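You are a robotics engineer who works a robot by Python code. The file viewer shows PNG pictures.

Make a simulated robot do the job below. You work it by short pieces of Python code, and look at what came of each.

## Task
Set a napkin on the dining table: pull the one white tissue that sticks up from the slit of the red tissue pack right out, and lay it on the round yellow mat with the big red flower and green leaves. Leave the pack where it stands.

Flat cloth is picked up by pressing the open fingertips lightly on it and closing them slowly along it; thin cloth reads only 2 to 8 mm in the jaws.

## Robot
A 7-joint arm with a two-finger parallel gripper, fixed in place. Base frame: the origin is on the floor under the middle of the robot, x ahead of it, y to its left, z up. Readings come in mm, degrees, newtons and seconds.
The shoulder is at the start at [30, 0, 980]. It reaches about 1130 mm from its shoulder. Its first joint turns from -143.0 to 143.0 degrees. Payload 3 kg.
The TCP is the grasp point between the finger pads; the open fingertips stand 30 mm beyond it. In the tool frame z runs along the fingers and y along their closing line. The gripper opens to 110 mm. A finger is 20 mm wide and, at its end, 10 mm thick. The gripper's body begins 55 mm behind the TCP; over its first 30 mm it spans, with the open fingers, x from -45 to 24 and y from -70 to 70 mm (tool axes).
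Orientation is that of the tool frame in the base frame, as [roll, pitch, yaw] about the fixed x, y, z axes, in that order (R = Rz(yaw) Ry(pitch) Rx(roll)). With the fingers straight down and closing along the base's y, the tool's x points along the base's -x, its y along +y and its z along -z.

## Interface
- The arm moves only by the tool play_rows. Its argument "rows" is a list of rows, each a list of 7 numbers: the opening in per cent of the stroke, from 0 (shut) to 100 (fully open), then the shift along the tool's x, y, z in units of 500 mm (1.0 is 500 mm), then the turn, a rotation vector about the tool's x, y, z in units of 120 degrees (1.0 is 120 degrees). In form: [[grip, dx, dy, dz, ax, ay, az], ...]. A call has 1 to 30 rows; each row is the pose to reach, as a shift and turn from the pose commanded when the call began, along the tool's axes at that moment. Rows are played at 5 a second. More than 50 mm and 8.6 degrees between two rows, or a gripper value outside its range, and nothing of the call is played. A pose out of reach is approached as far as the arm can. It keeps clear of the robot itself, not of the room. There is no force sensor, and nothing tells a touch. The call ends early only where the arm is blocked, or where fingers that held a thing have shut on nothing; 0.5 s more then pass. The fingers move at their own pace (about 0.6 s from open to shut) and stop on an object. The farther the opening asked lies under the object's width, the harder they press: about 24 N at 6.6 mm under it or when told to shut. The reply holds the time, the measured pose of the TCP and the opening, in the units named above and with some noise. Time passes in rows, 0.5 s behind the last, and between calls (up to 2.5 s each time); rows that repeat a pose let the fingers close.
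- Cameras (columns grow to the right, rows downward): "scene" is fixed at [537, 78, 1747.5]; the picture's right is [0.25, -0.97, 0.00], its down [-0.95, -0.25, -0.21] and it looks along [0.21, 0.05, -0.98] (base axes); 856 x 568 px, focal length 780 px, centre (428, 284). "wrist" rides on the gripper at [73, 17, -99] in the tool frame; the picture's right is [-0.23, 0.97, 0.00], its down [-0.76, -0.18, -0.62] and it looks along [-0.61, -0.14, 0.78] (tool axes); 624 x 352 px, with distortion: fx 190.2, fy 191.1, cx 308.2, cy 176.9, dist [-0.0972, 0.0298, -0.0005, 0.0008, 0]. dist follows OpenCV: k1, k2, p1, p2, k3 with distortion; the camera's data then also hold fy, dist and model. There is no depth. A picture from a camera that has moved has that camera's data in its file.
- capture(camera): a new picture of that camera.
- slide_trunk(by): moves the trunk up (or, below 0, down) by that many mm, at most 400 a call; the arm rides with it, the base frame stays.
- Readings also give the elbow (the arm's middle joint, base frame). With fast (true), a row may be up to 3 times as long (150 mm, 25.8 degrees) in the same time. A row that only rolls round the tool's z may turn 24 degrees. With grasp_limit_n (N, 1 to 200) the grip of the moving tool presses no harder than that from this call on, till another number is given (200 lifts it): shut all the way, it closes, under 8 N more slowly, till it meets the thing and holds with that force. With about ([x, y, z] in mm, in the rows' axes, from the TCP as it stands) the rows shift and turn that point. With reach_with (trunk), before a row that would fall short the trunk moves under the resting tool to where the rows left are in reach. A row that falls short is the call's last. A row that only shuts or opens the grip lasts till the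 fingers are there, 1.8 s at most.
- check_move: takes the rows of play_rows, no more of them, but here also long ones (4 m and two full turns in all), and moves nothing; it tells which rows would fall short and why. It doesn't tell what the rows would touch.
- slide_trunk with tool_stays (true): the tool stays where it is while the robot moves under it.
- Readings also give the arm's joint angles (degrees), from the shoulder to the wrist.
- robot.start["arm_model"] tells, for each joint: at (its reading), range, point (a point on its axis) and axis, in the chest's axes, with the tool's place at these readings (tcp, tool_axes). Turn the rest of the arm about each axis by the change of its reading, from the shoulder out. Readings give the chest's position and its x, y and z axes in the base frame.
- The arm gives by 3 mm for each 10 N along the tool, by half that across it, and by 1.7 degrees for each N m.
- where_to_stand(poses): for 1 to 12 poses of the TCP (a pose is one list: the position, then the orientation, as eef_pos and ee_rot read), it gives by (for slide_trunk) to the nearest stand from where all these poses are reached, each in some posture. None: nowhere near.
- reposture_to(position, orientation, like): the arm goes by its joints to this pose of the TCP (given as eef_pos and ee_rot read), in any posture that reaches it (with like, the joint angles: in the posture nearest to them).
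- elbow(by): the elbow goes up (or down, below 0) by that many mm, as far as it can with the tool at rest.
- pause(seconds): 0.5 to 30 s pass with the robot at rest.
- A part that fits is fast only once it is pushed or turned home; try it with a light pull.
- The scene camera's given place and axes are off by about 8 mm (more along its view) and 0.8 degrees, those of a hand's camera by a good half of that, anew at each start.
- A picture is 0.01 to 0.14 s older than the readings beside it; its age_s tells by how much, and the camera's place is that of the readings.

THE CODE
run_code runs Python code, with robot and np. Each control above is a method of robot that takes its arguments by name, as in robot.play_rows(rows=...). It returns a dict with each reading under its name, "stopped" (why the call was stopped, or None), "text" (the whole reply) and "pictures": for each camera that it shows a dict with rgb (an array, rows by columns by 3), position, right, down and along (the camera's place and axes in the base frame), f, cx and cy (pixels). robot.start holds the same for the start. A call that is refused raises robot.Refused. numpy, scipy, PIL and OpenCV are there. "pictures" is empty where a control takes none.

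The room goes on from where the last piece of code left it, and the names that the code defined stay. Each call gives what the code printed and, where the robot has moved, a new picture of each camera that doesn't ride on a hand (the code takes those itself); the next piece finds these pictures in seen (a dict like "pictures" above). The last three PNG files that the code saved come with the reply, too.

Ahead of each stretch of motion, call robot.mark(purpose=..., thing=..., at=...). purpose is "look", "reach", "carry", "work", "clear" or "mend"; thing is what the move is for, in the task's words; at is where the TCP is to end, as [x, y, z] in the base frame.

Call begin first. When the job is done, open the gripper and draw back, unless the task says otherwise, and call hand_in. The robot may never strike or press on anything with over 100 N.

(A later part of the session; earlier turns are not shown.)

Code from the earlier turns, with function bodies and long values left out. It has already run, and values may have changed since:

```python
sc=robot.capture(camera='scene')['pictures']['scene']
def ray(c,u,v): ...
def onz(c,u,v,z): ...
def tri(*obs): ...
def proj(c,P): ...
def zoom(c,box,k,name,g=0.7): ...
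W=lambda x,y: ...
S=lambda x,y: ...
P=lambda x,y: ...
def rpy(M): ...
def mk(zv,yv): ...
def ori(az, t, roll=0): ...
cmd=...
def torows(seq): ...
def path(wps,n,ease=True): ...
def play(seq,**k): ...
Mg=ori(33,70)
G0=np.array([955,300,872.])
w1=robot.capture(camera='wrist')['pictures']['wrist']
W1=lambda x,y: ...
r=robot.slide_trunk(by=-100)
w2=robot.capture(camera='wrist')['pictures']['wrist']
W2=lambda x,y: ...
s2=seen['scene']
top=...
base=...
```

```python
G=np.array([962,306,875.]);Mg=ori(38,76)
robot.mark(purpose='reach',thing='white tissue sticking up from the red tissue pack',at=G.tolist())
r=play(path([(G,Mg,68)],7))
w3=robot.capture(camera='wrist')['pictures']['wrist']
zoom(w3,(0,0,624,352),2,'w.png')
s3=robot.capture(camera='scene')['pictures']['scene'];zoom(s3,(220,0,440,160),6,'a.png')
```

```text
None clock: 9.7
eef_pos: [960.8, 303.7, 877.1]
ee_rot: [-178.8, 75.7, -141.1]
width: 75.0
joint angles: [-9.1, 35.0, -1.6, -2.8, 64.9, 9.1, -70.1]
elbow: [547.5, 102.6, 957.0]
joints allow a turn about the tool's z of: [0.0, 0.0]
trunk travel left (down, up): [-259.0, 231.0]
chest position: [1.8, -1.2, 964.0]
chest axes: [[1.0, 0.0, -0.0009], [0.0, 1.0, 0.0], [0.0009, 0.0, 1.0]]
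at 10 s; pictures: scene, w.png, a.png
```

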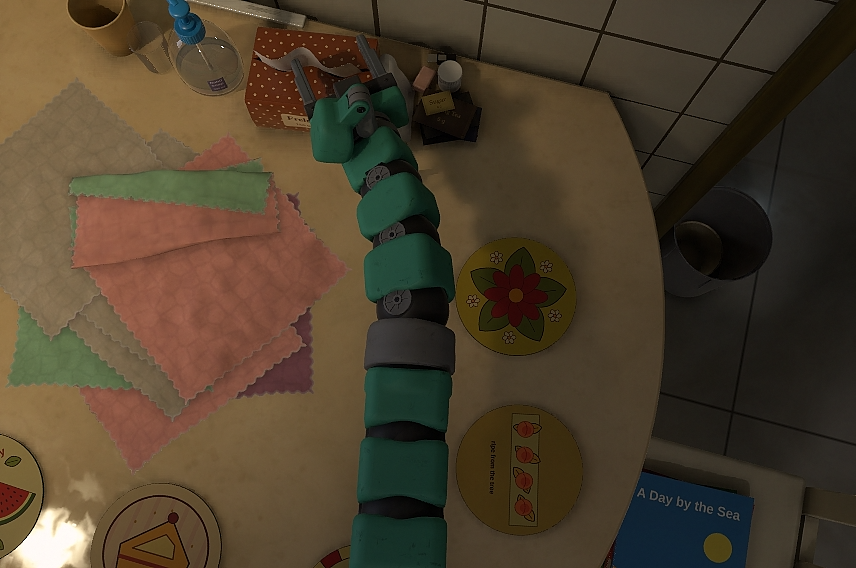

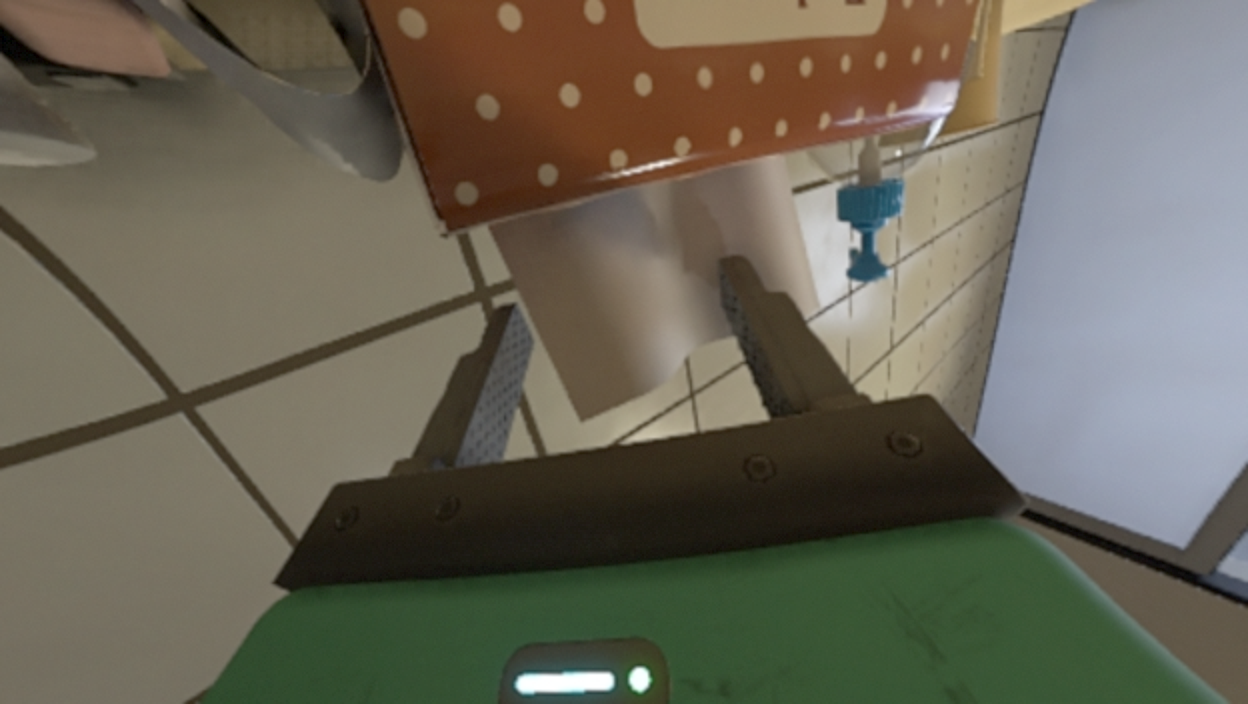

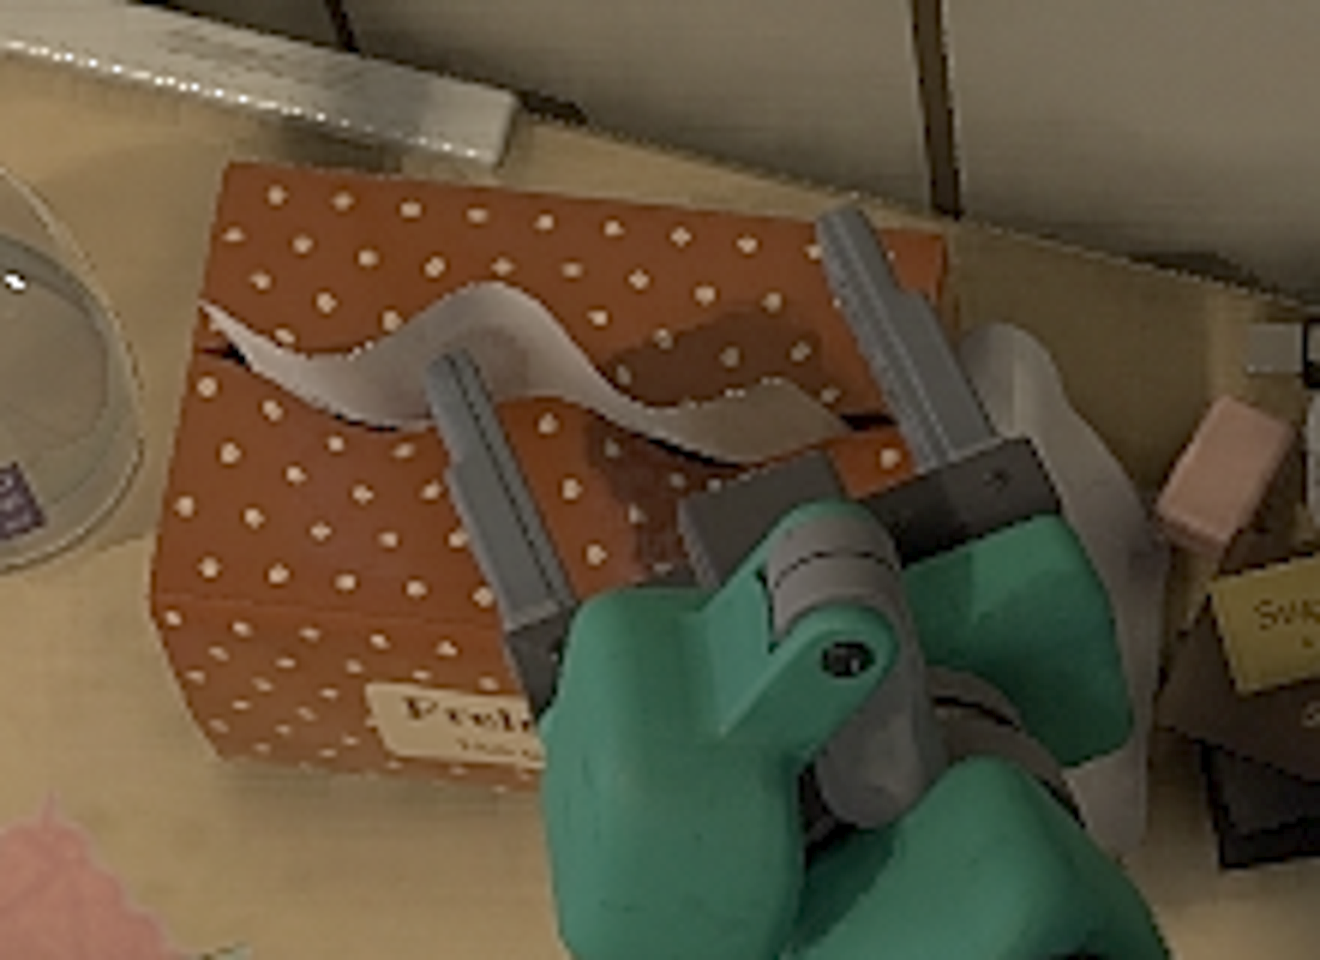

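```python
r=play([(G,Mg,g) for g in (55,42,30,18,8,0,0)])
def look(box=(220,0,440,160),k=6):
    w=robot.capture(camera='wrist')['pictures']['wrist'];zoom(w,(0,0,624,352),2,'w.png')
    s=robot.capture(camera='scene')['pictures']['scene'];zoom(s,box,k,'a.png');return w,s
w4,s4=look()
```

```text
None clock: 12.6
eef_pos: [962.4, 306.1, 876.2]
ee_rot: [-179.2, 75.8, -141.2]
width: 1.8
joint angles: [-11.3, 35.2, 0.0, -3.2, 65.4, 9.5, -69.7]
elbow: [548.9, 103.1, 953.6]
joints allow a turn about the tool's z of: [0.0, 0.0]
trunk travel left (down, up): [-259.0, 231.0]
chest position: [1.8, -1.1, 964.0]
chest axes: [[1.0, 0.0, -0.0009], [0.0, 1.0, -0.0001], [0.0009, 0.0001, 1.0]]
at 13 s; pictures: scene, w.png, a.png
```

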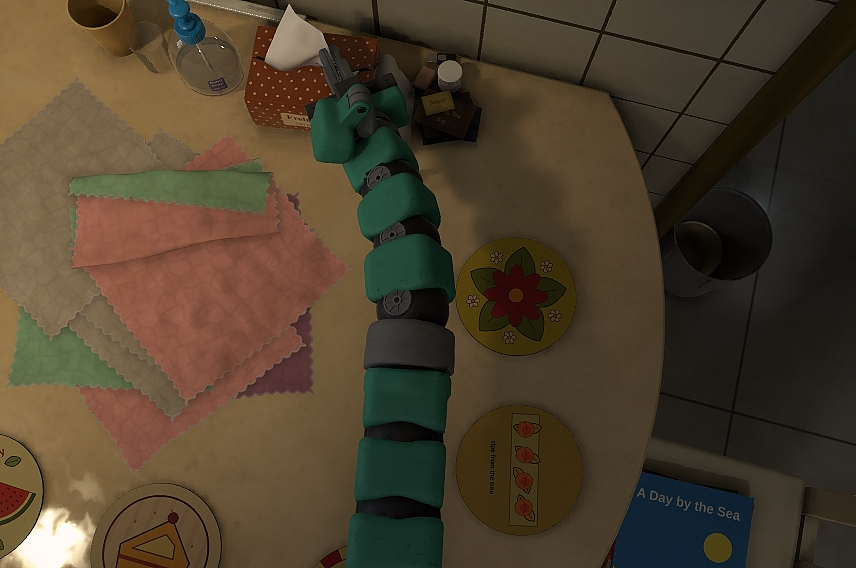

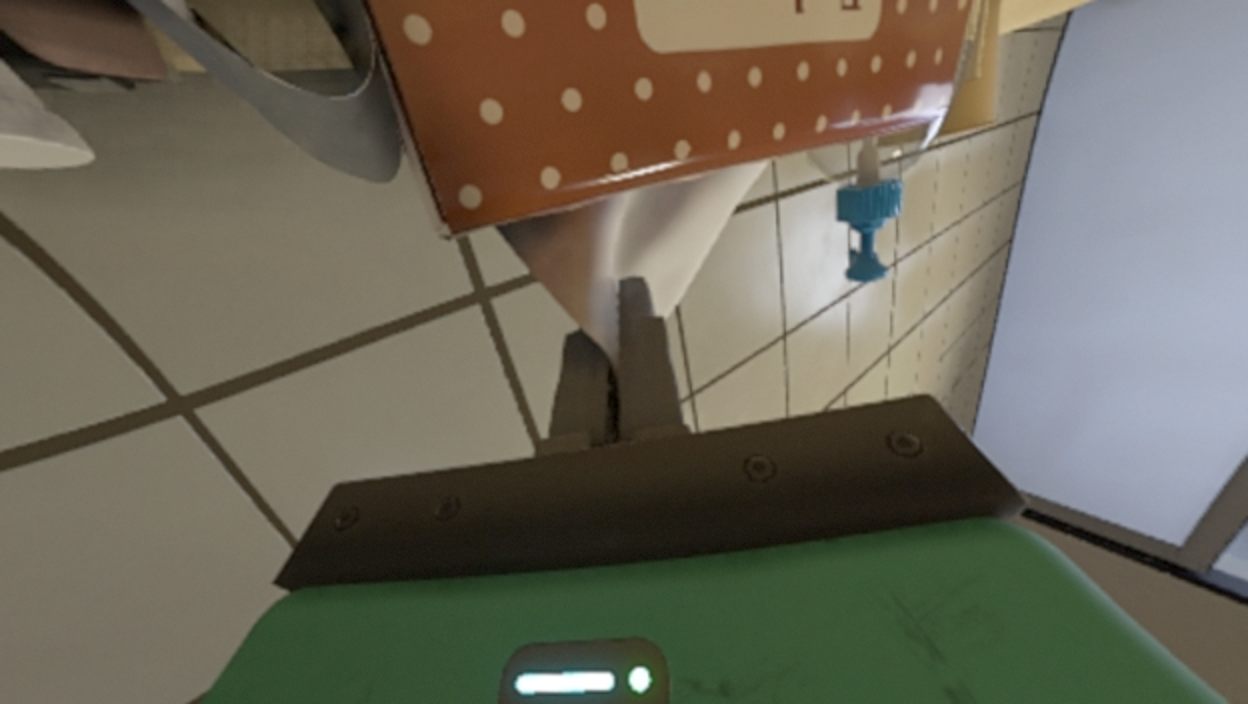

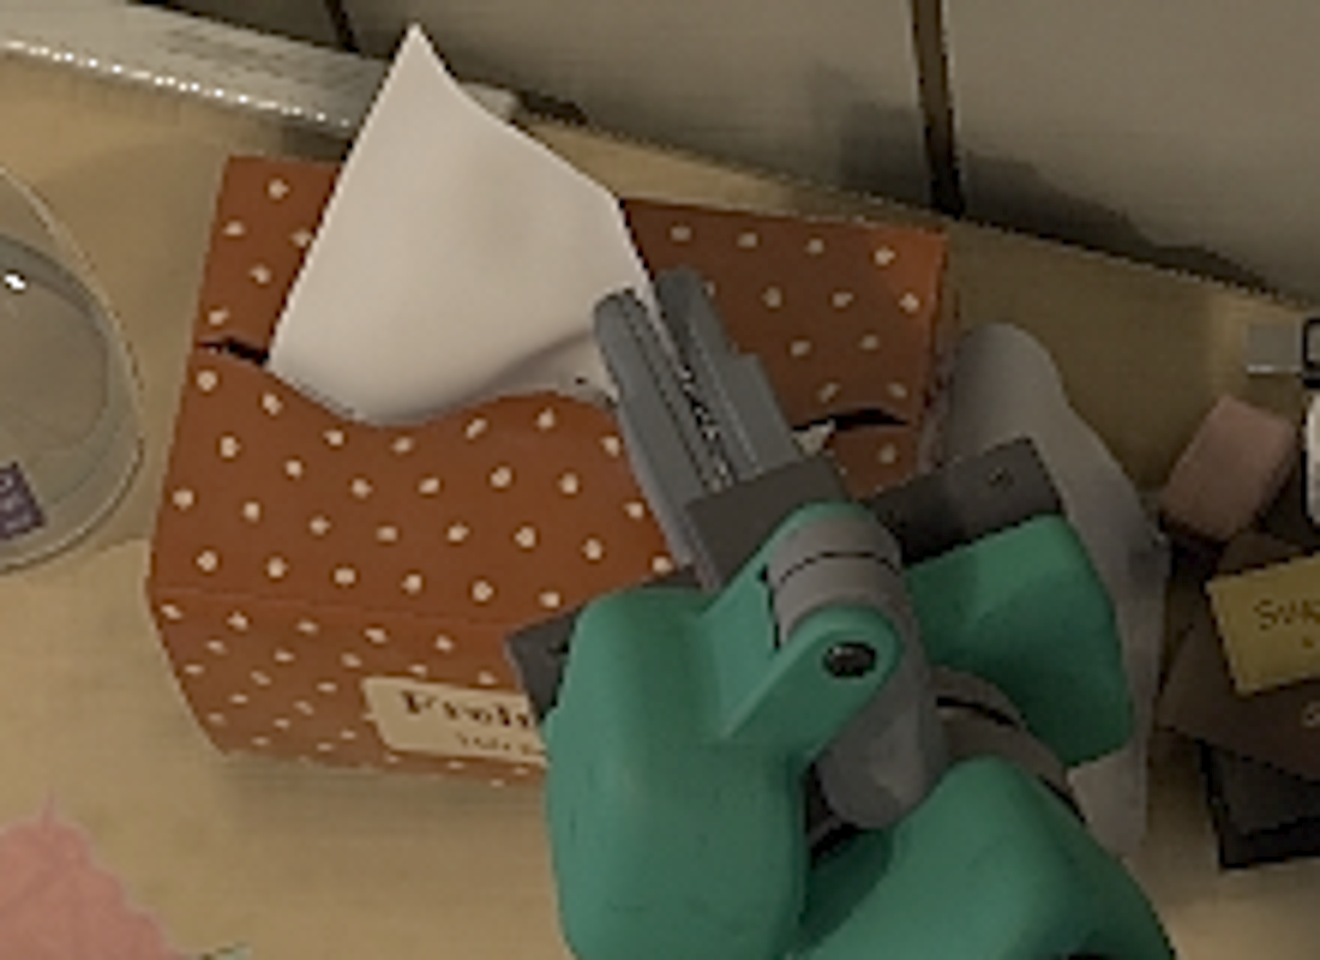

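```python
U=np.array([948,318,985.])
sq=path([(U,ori(37,78),0)],10)
print(robot.check_move(rows=torows(sq))['text'])
robot.mark(purpose='work',thing='white tissue, pulled out of the slit of the pack',at=U.tolist())
r=play(sq)
w5,s5=look()
```

```text
every row is in reach
None clock: 15.5
eef_pos: [950.1, 317.0, 985.6]
ee_rot: [179.1, 77.8, -144.0]
width: 1.8
joint angles: [2.8, 29.5, -10.8, 1.7, 69.0, 6.4, -71.1]
elbow: [540.8, 95.1, 1063.9]
joints allow a turn about the tool's z of: [260.0, -130.0]
trunk travel left (down, up): [-259.0, 231.0]
chest position: [1.8, -1.2, 964.5]
chest axes: [[1.0, 0.0, -0.0009], [0.0, 1.0, 0.0], [0.0009, 0.0, 1.0]]
at 16 s; pictures: scene, w.png, a.png
```

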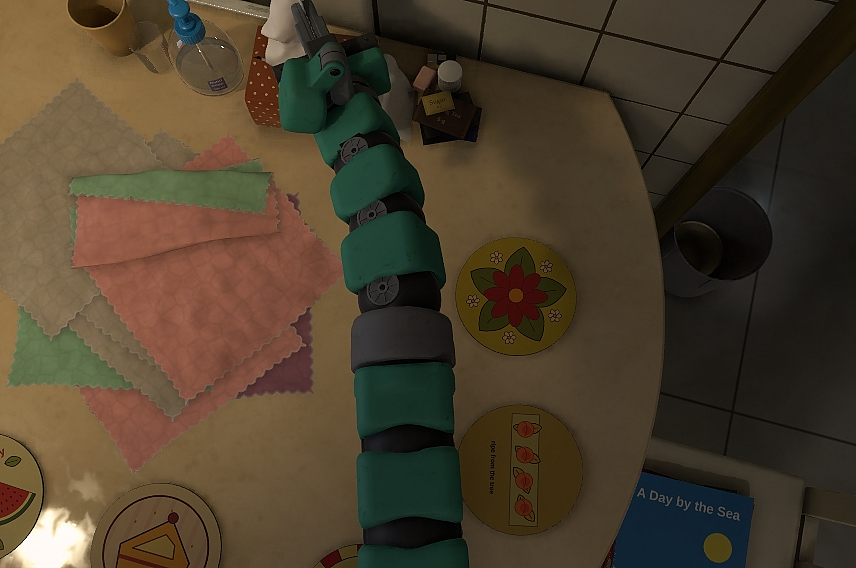

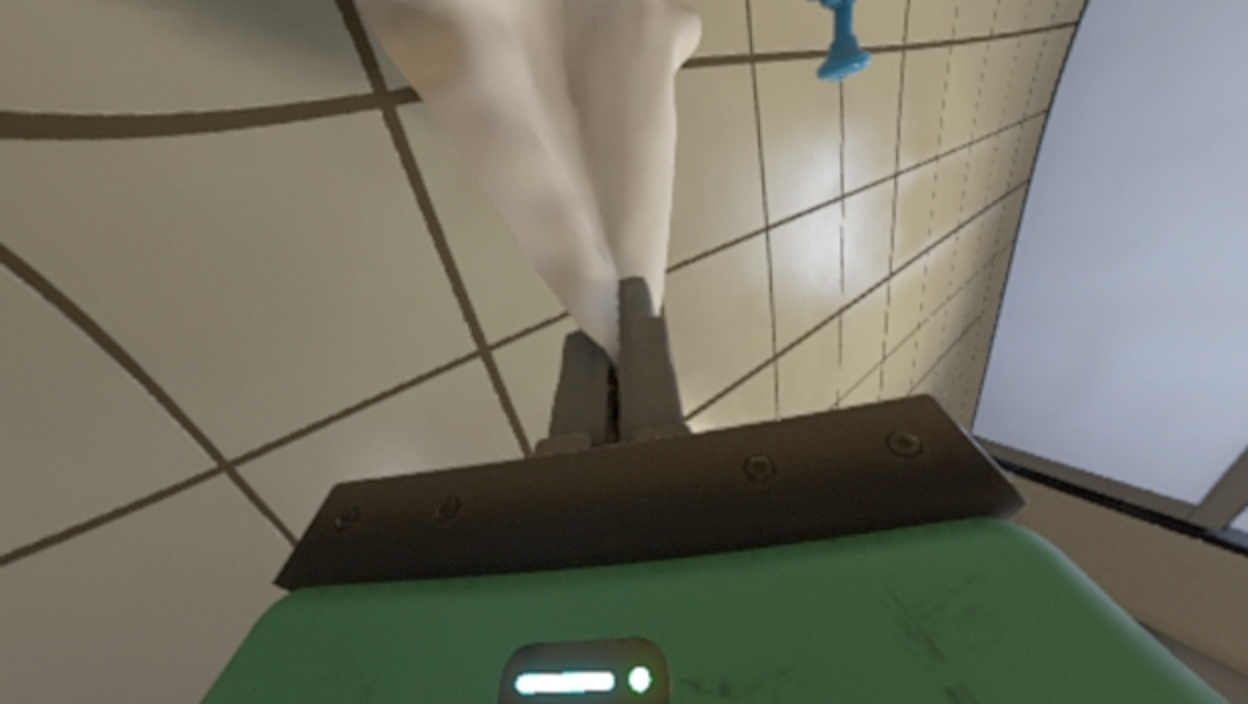

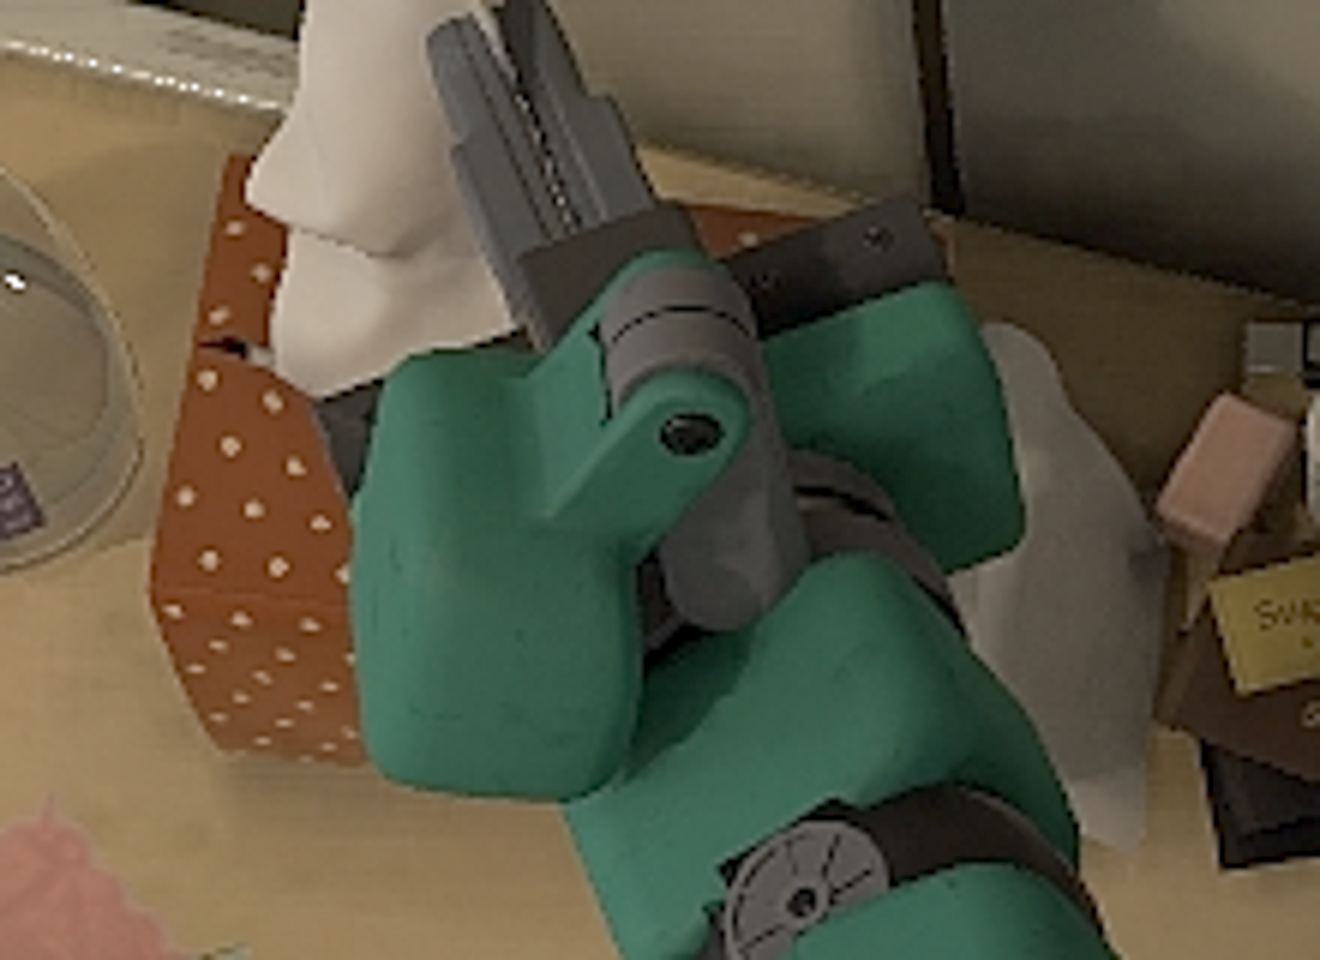

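```python
U=np.array([915,305,1065.])
for t in (60,65,70,75,80):
    sq=path([(U,ori(30,t),0)],9)
    c=robot.check_move(rows=torows(sq))['text'];print(t,c)
    if c.startswith('every'):break
robot.mark(purpose='work',thing='white tissue, pulled out of the slit of the pack',at=U.tolist())
r=play(sq)
w6,s6=look()
```

```text
60 every row is in reach
None clock: 18.9
eef_pos: [914.0, 305.3, 1063.0]
ee_rot: [179.6, 60.2, -150.5]
width: 1.8
joint angles: [-20.4, 23.5, 3.4, 4.4, 22.1, 11.7, -28.2]
elbow: [508.9, 136.2, 1194.2]
joints allow a turn about the tool's z of: [200.0, -160.0]
trunk travel left (down, up): [-259.0, 231.0]
chest position: [1.7, -1.2, 964.5]
chest axes: [[1.0, 0.0, -0.0009], [0.0, 1.0, 0.0], [0.0009, 0.0, 1.0]]
at 20 s; pictures: scene, w.png, a.png
```

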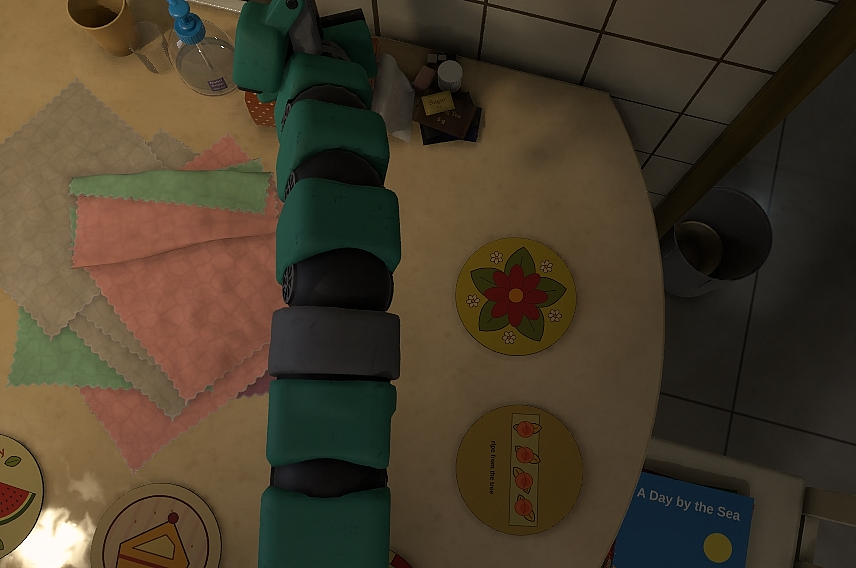

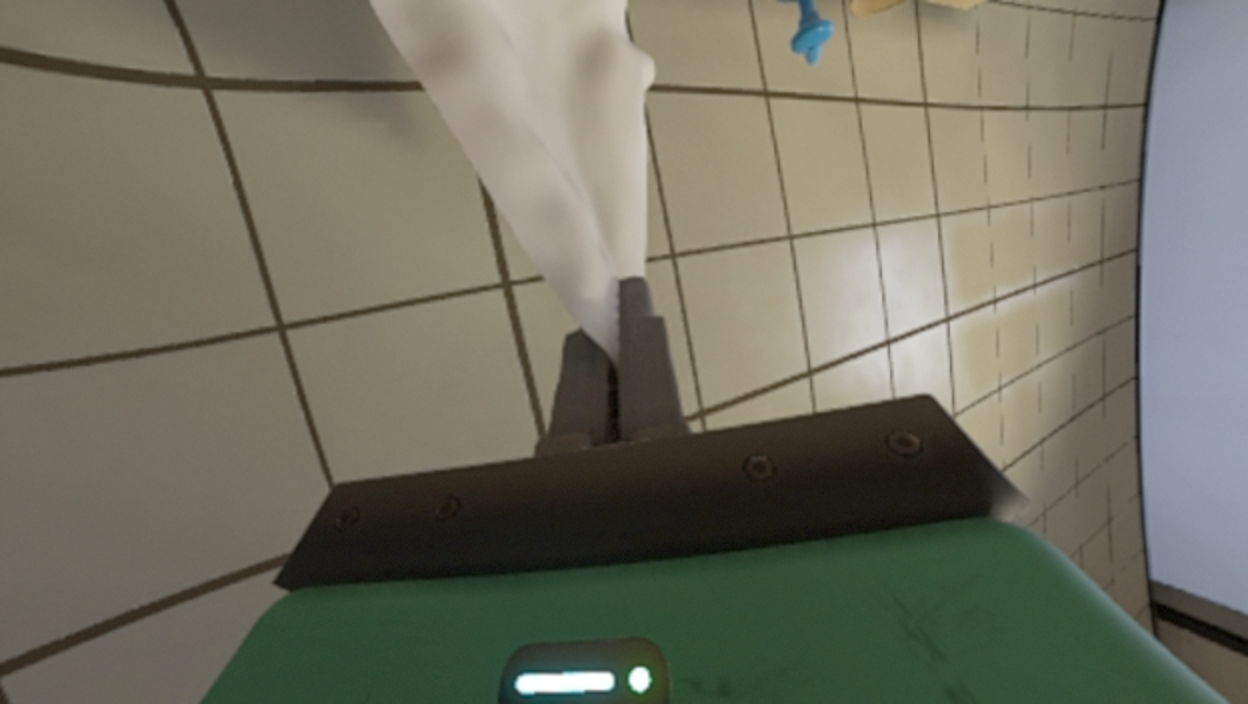

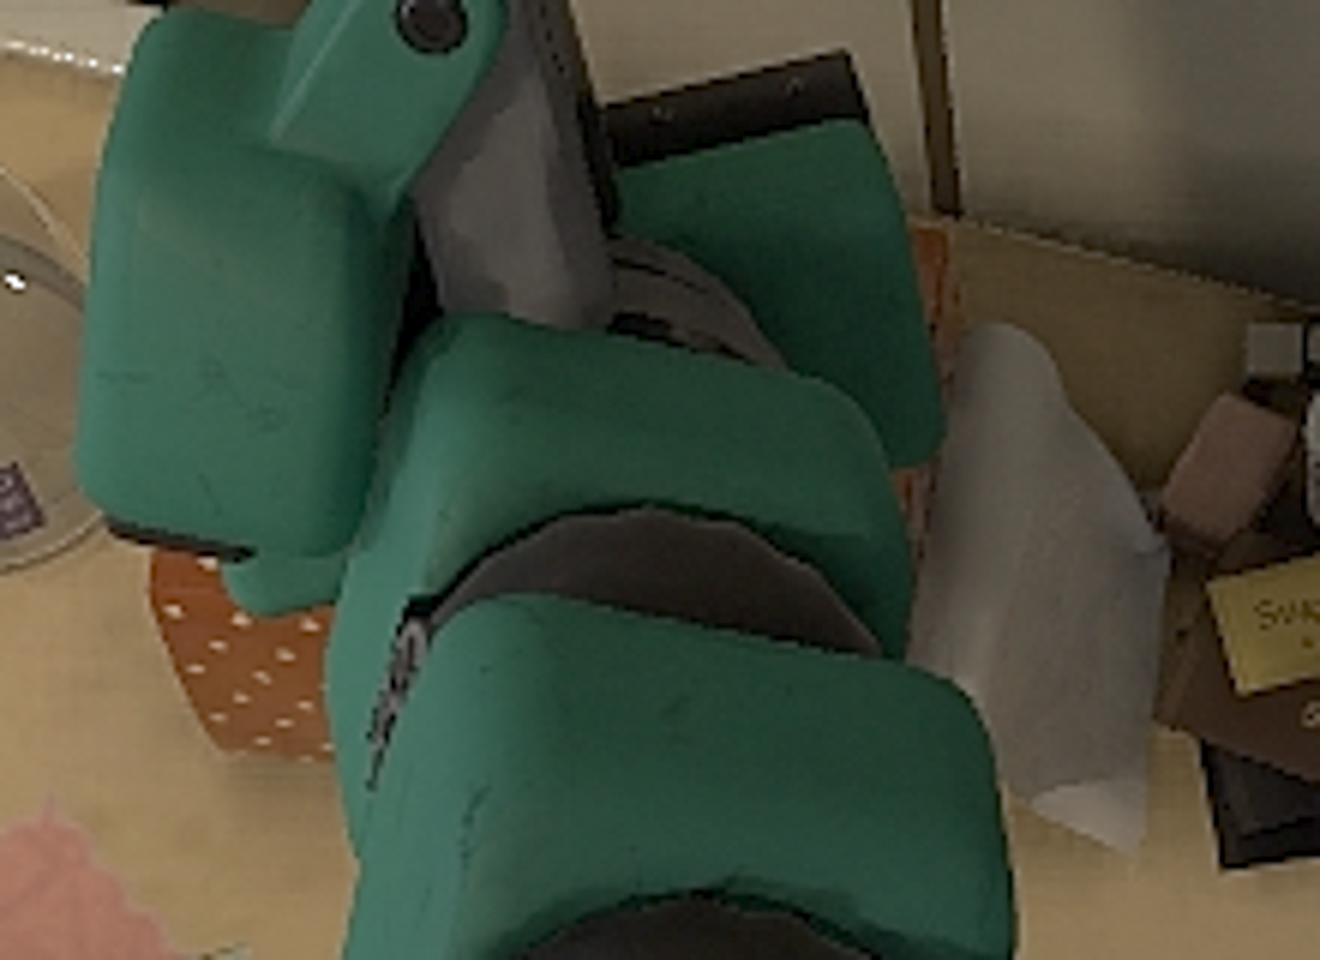

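```python
U=np.array([825,205,1060.])
for t in (25,30,35,40,45):
    sq=path([(U,ori(18,t),0)],9)
    c=robot.check_move(rows=torows(sq))['text'];print(t,c)
    if c.startswith('every'):break
robot.mark(purpose='carry',thing='white tissue to the yellow flower mat',at=[768,21,800])
r=play(sq)
w7,s7=look((220,0,520,220),4)
```

```text
25 every row is in reach
None clock: 21.8
eef_pos: [824.6, 205.5, 1060.3]
ee_rot: [-180.0, 25.1, -162.0]
width: 1.8
joint angles: [-19.3, 22.9, 3.4, -0.2, -0.2, 28.9, -5.5]
elbow: [494.2, 122.7, 1241.8]
joints allow a turn about the tool's z of: [180.0, -170.0]
trunk travel left (down, up): [-259.0, 231.0]
chest position: [1.8, -1.2, 964.5]
chest axes: [[1.0, 0.0, -0.0009], [0.0, 1.0, 0.0], [0.0009, 0.0, 1.0]]
at 22 s; pictures: scene, w.png, a.png
```

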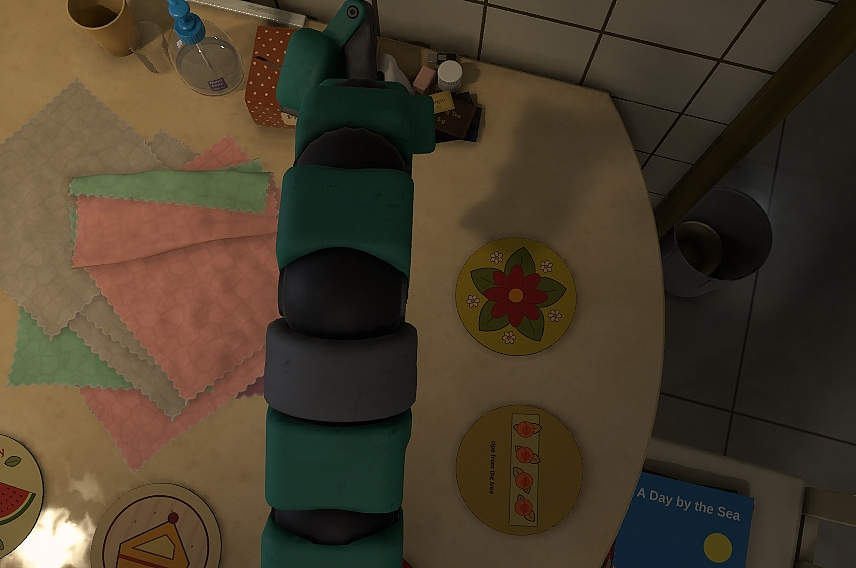

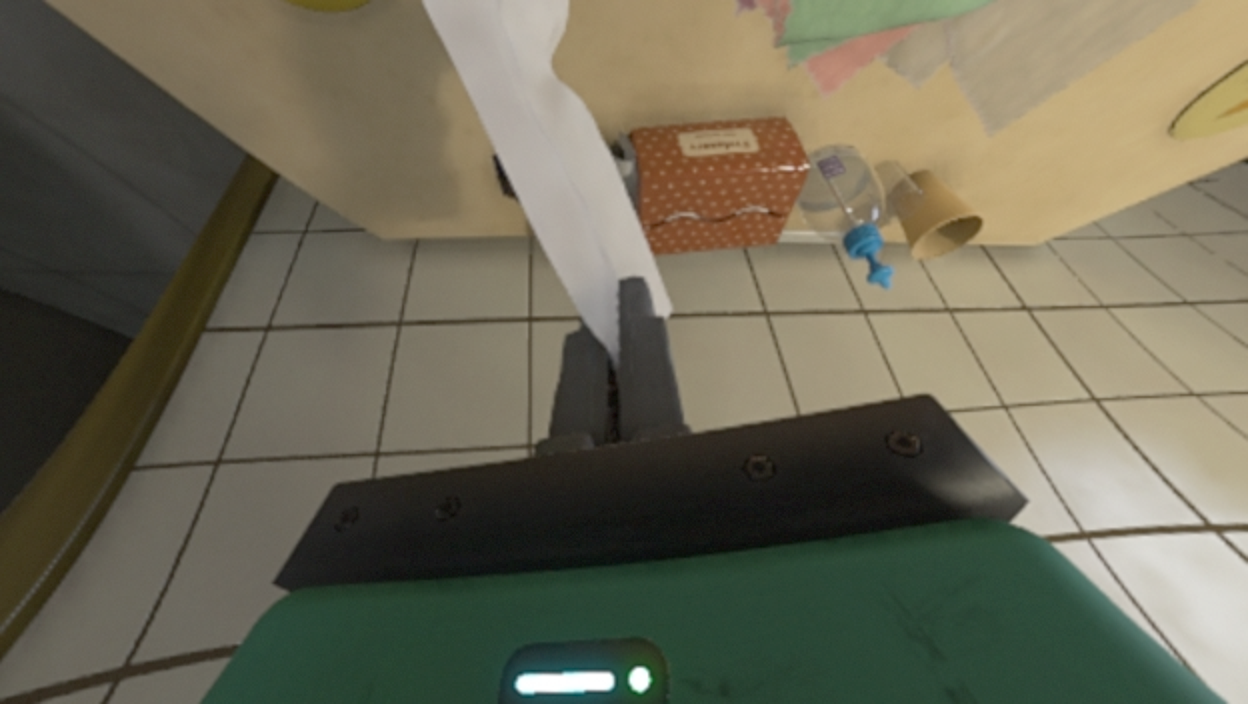

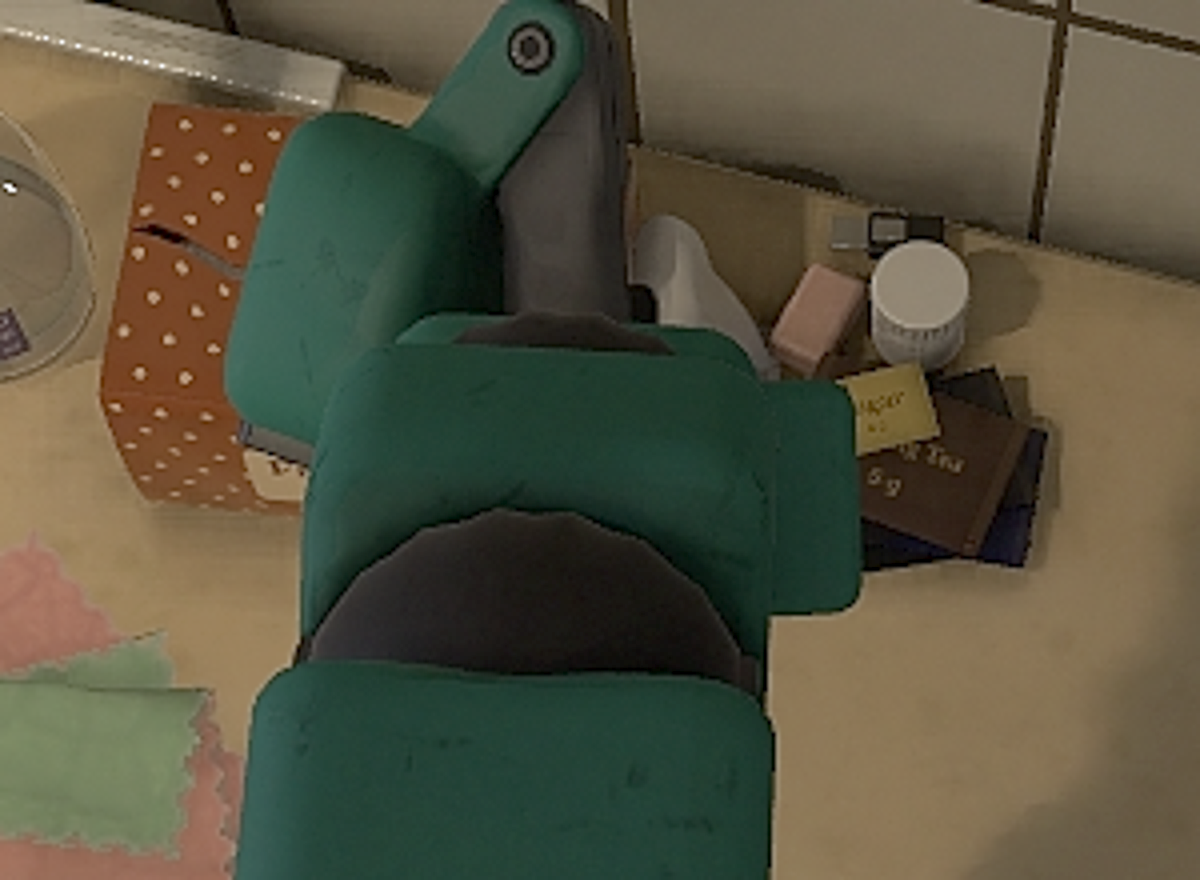

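```python
U=np.array([755,-20,1000.])
sq=path([(U,ori(0,35,90),0)],16)
print(robot.check_move(rows=torows(sq))['text'])
robot.mark(purpose='carry',thing='white tissue to the yellow flower mat',at=U.tolist())
r=play(sq)
w8,s8=look((380,150,680,400),4)
```

```text
every row is in reach
Traceback (most recent call last):
  File "code17", line 6, in <module>
    r=play(sq)
  File "code7", line 18, in play
    r=robot.play_rows(rows=torows(seq),**k)
Refused: row 7 steps farther than a row can; nothing moved
at 22 s; pictures: scene
```

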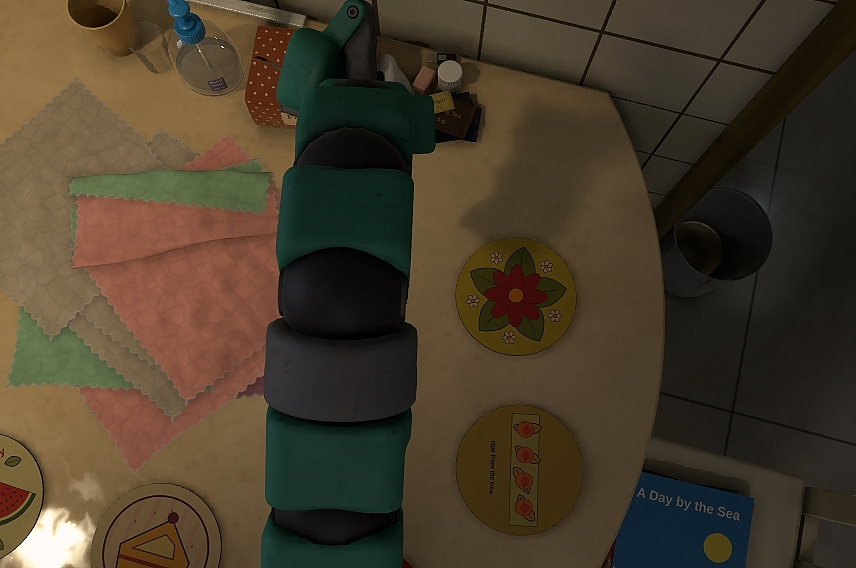

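```python
sq=path([(U,ori(0,35,90),0)],18)
r=play(sq)
w8,s8=look((380,150,680,400),4)
```

```text
None clock: 26.3
eef_pos: [754.8, -20.3, 1000.6]
ee_rot: [144.9, 0.2, 89.9]
width: 1.8
joint angles: [-1.4, 12.7, 3.0, 19.6, -5.8, 9.5, 90.4]
elbow: [413.5, -17.7, 1315.1]
joints allow a turn about the tool's z of: [100.0, -270.0]
trunk travel left (down, up): [-259.0, 231.0]
chest position: [1.6, -1.2, 964.5]
chest axes: [[1.0, 0.0, -0.0007], [0.0, 1.0, 0.0], [0.0007, 0.0, 1.0]]
at 27 s; pictures: scene, w.png, a.png
```

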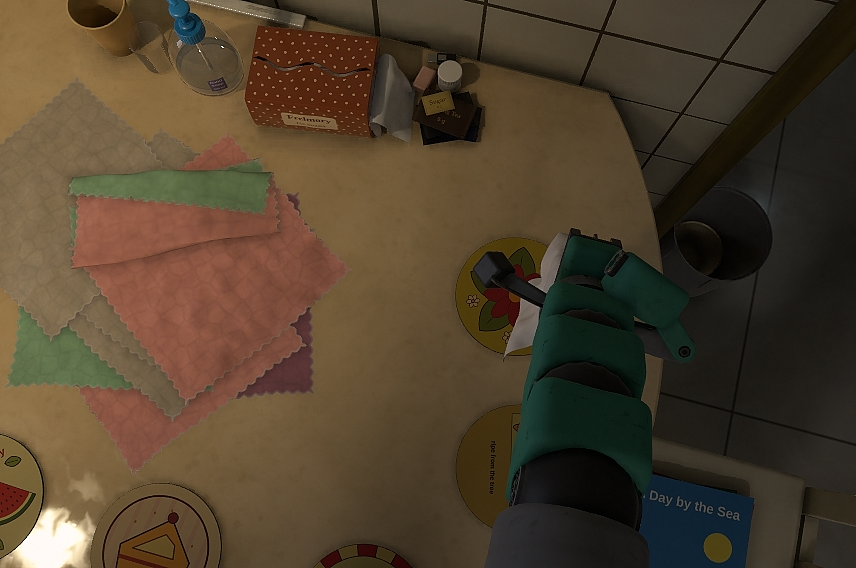

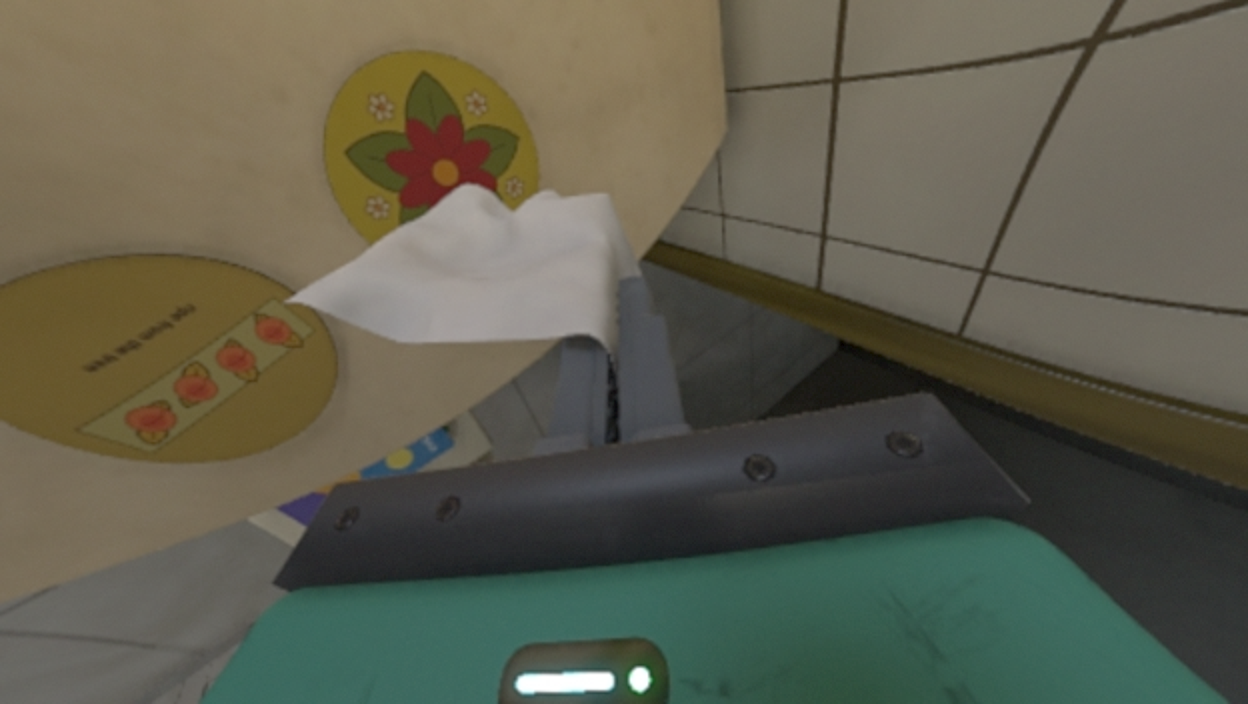

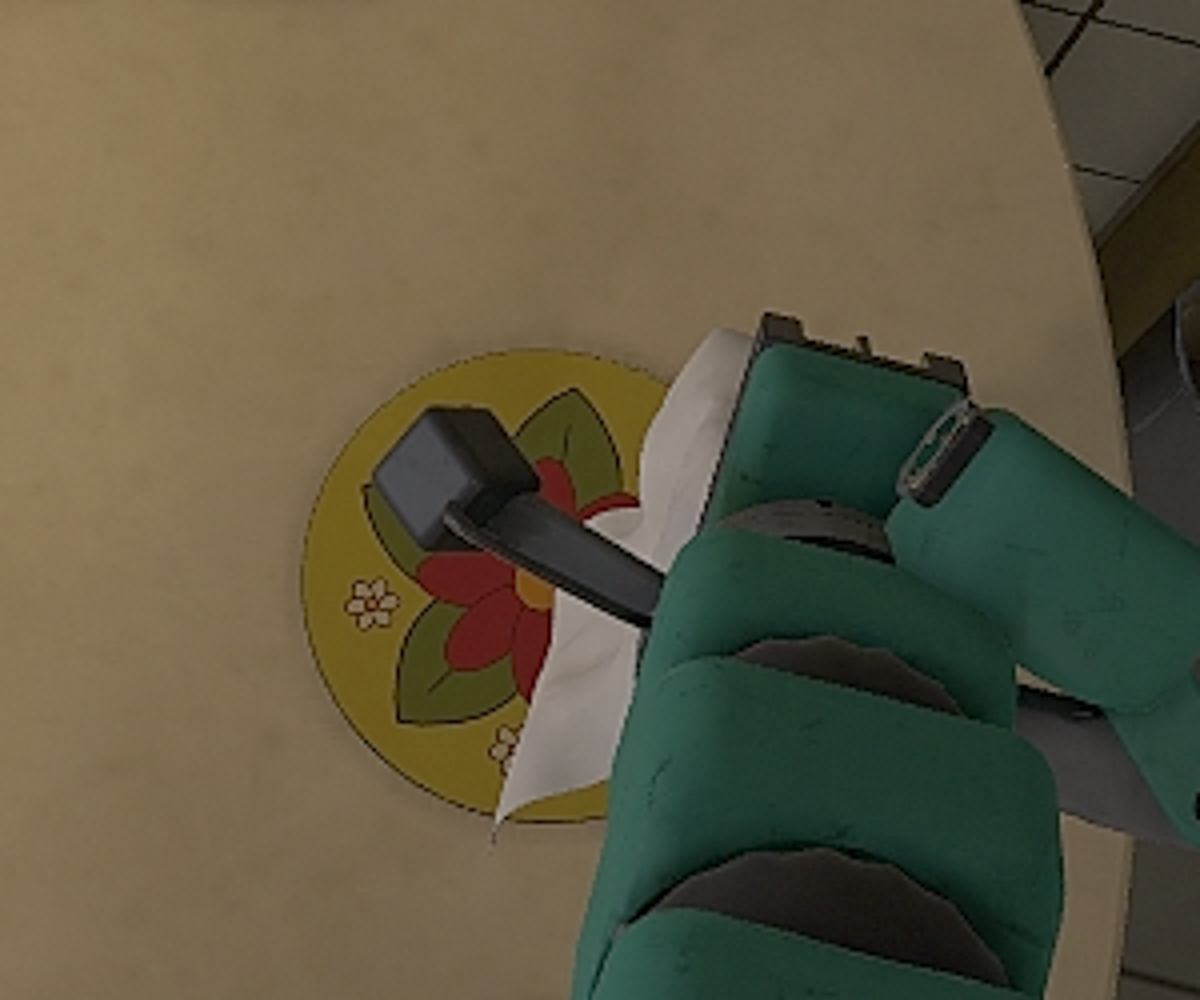

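```python
W8=lambda x,y:(w8,x/2-.5,y/2-.5)
S8=lambda x,y:(s8,380+x/4-.5-1.3,150+y/4-.5-6)
print('mat',tri(W8(446,173),(sc,515.5,295)),tri(W8(446,173),(sc,514.2,289)),onz(*W8(446,173),757))
print('leaf',tri(W8(425,70),S(684,207)),tri(W8(346,152),S(718,442)),tri(W8(346,152),W(405,610)))
print('peach',tri(W8(272,331),W(263,443)),tri(W8(150,418),W(265,218)),tri(W8(272,331),S(902,838)))
for n,a,b in [('corner',(287,301),(492,843)),('bulge',(470,184),(590,520)),('far',(608,194),(720,328)),('far2',(548,191),(650,430)),('notch',(513,209),(640,505))]:print(n,tri(W8(*a),S8(*b)))
zoom(w8,(130,70,360,200),6,'w.png',1.2)
```

```text
mat (array([781. ,  12.1, 684.6]), [3.8, 3.8]) (array([764.5,  22.2, 784.4]), [2.6, 2.6]) [771.09832783  17.26423915 757.        ]
leaf (array([791.2,  84.4, 720.3]), [4.4, 4.4]) (array([715.3,  52. , 698.8]), [0.7, 0.7]) (array([714.3,  52.3, 755.2]), [0.8, 0.8])
peach (array([606. , -35.2, 755.6]), [0.6, 0.6]) (array([514.4, -54.2, 756. ]), [0.9, 0.9]) (array([600.5, -35.5, 742.5]), [2.9, 2.9])
corner (array([663.1,  20.9, 908.3]), [7.9, 7.9])
bulge (array([759.4,  21.7, 882. ]), [1.5, 1.5])
far (array([8.132e+02, 7.000e-01, 9.185e+02]), [0.3, 0.3])
far2 (array([778.9,  14.2, 925.1]), [0.8, 0.8])
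notch (array([761.4,  11.4, 917.8]), [2.3, 2.3])
at 27 s; pictures: w.png
```

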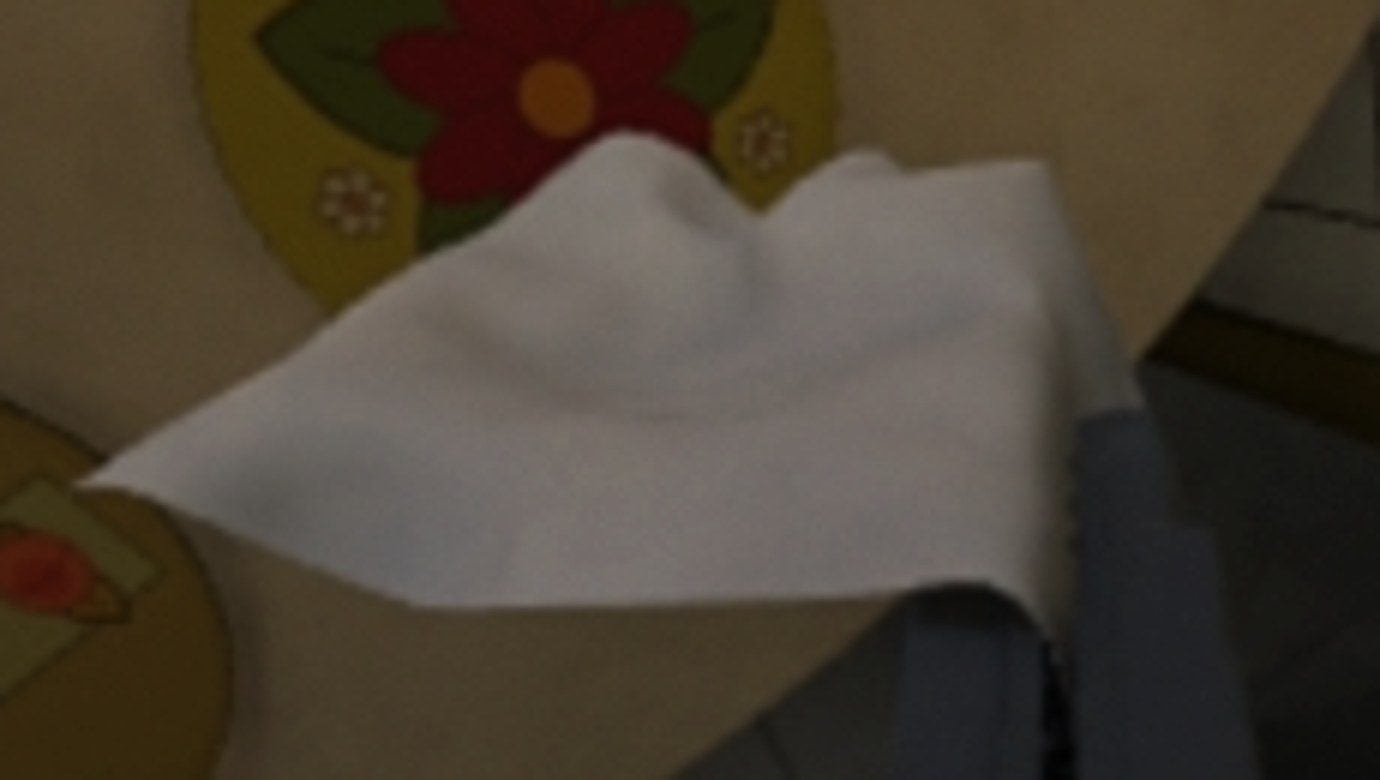

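```python
a=path([([775,112,985],ori(0,35,90),0)],7)
sv=dict(cmd);cmd.update(p=a[-1][0],M=a[-1][1])
b=path([([775,80,945],ori(2,37,90),0),([775,5,878],ori(14,43,90),0)],9)
cmd.update(sv)
sq=a+b
print(robot.check_move(rows=torows(sq+[([775,-80,790],ori(35,50,90),0)]))['text'])
robot.mark(purpose='carry',thing='white tissue, laid on the yellow flower mat',at=[775,-80,790])
r=play(sq)
w9,s9=look((380,150,680,400),4)
```

```text
every row is in reach
None clock: 31.2
eef_pos: [774.8, 5.0, 877.5]
ee_rot: [136.9, -0.2, 103.8]
width: 1.8
joint angles: [-17.5, 15.6, 21.8, 20.2, -14.2, 2.6, 63.2]
elbow: [438.6, -65.9, 1205.9]
joints allow a turn about the tool's z of: [170.0, -240.0]
trunk travel left (down, up): [-259.0, 231.0]
chest position: [1.6, -1.2, 964.5]
chest axes: [[1.0, 0.0, -0.0008], [0.0, 1.0, 0.0], [0.0008, 0.0, 1.0]]
at 31 s; pictures: scene, w.png, a.png
```

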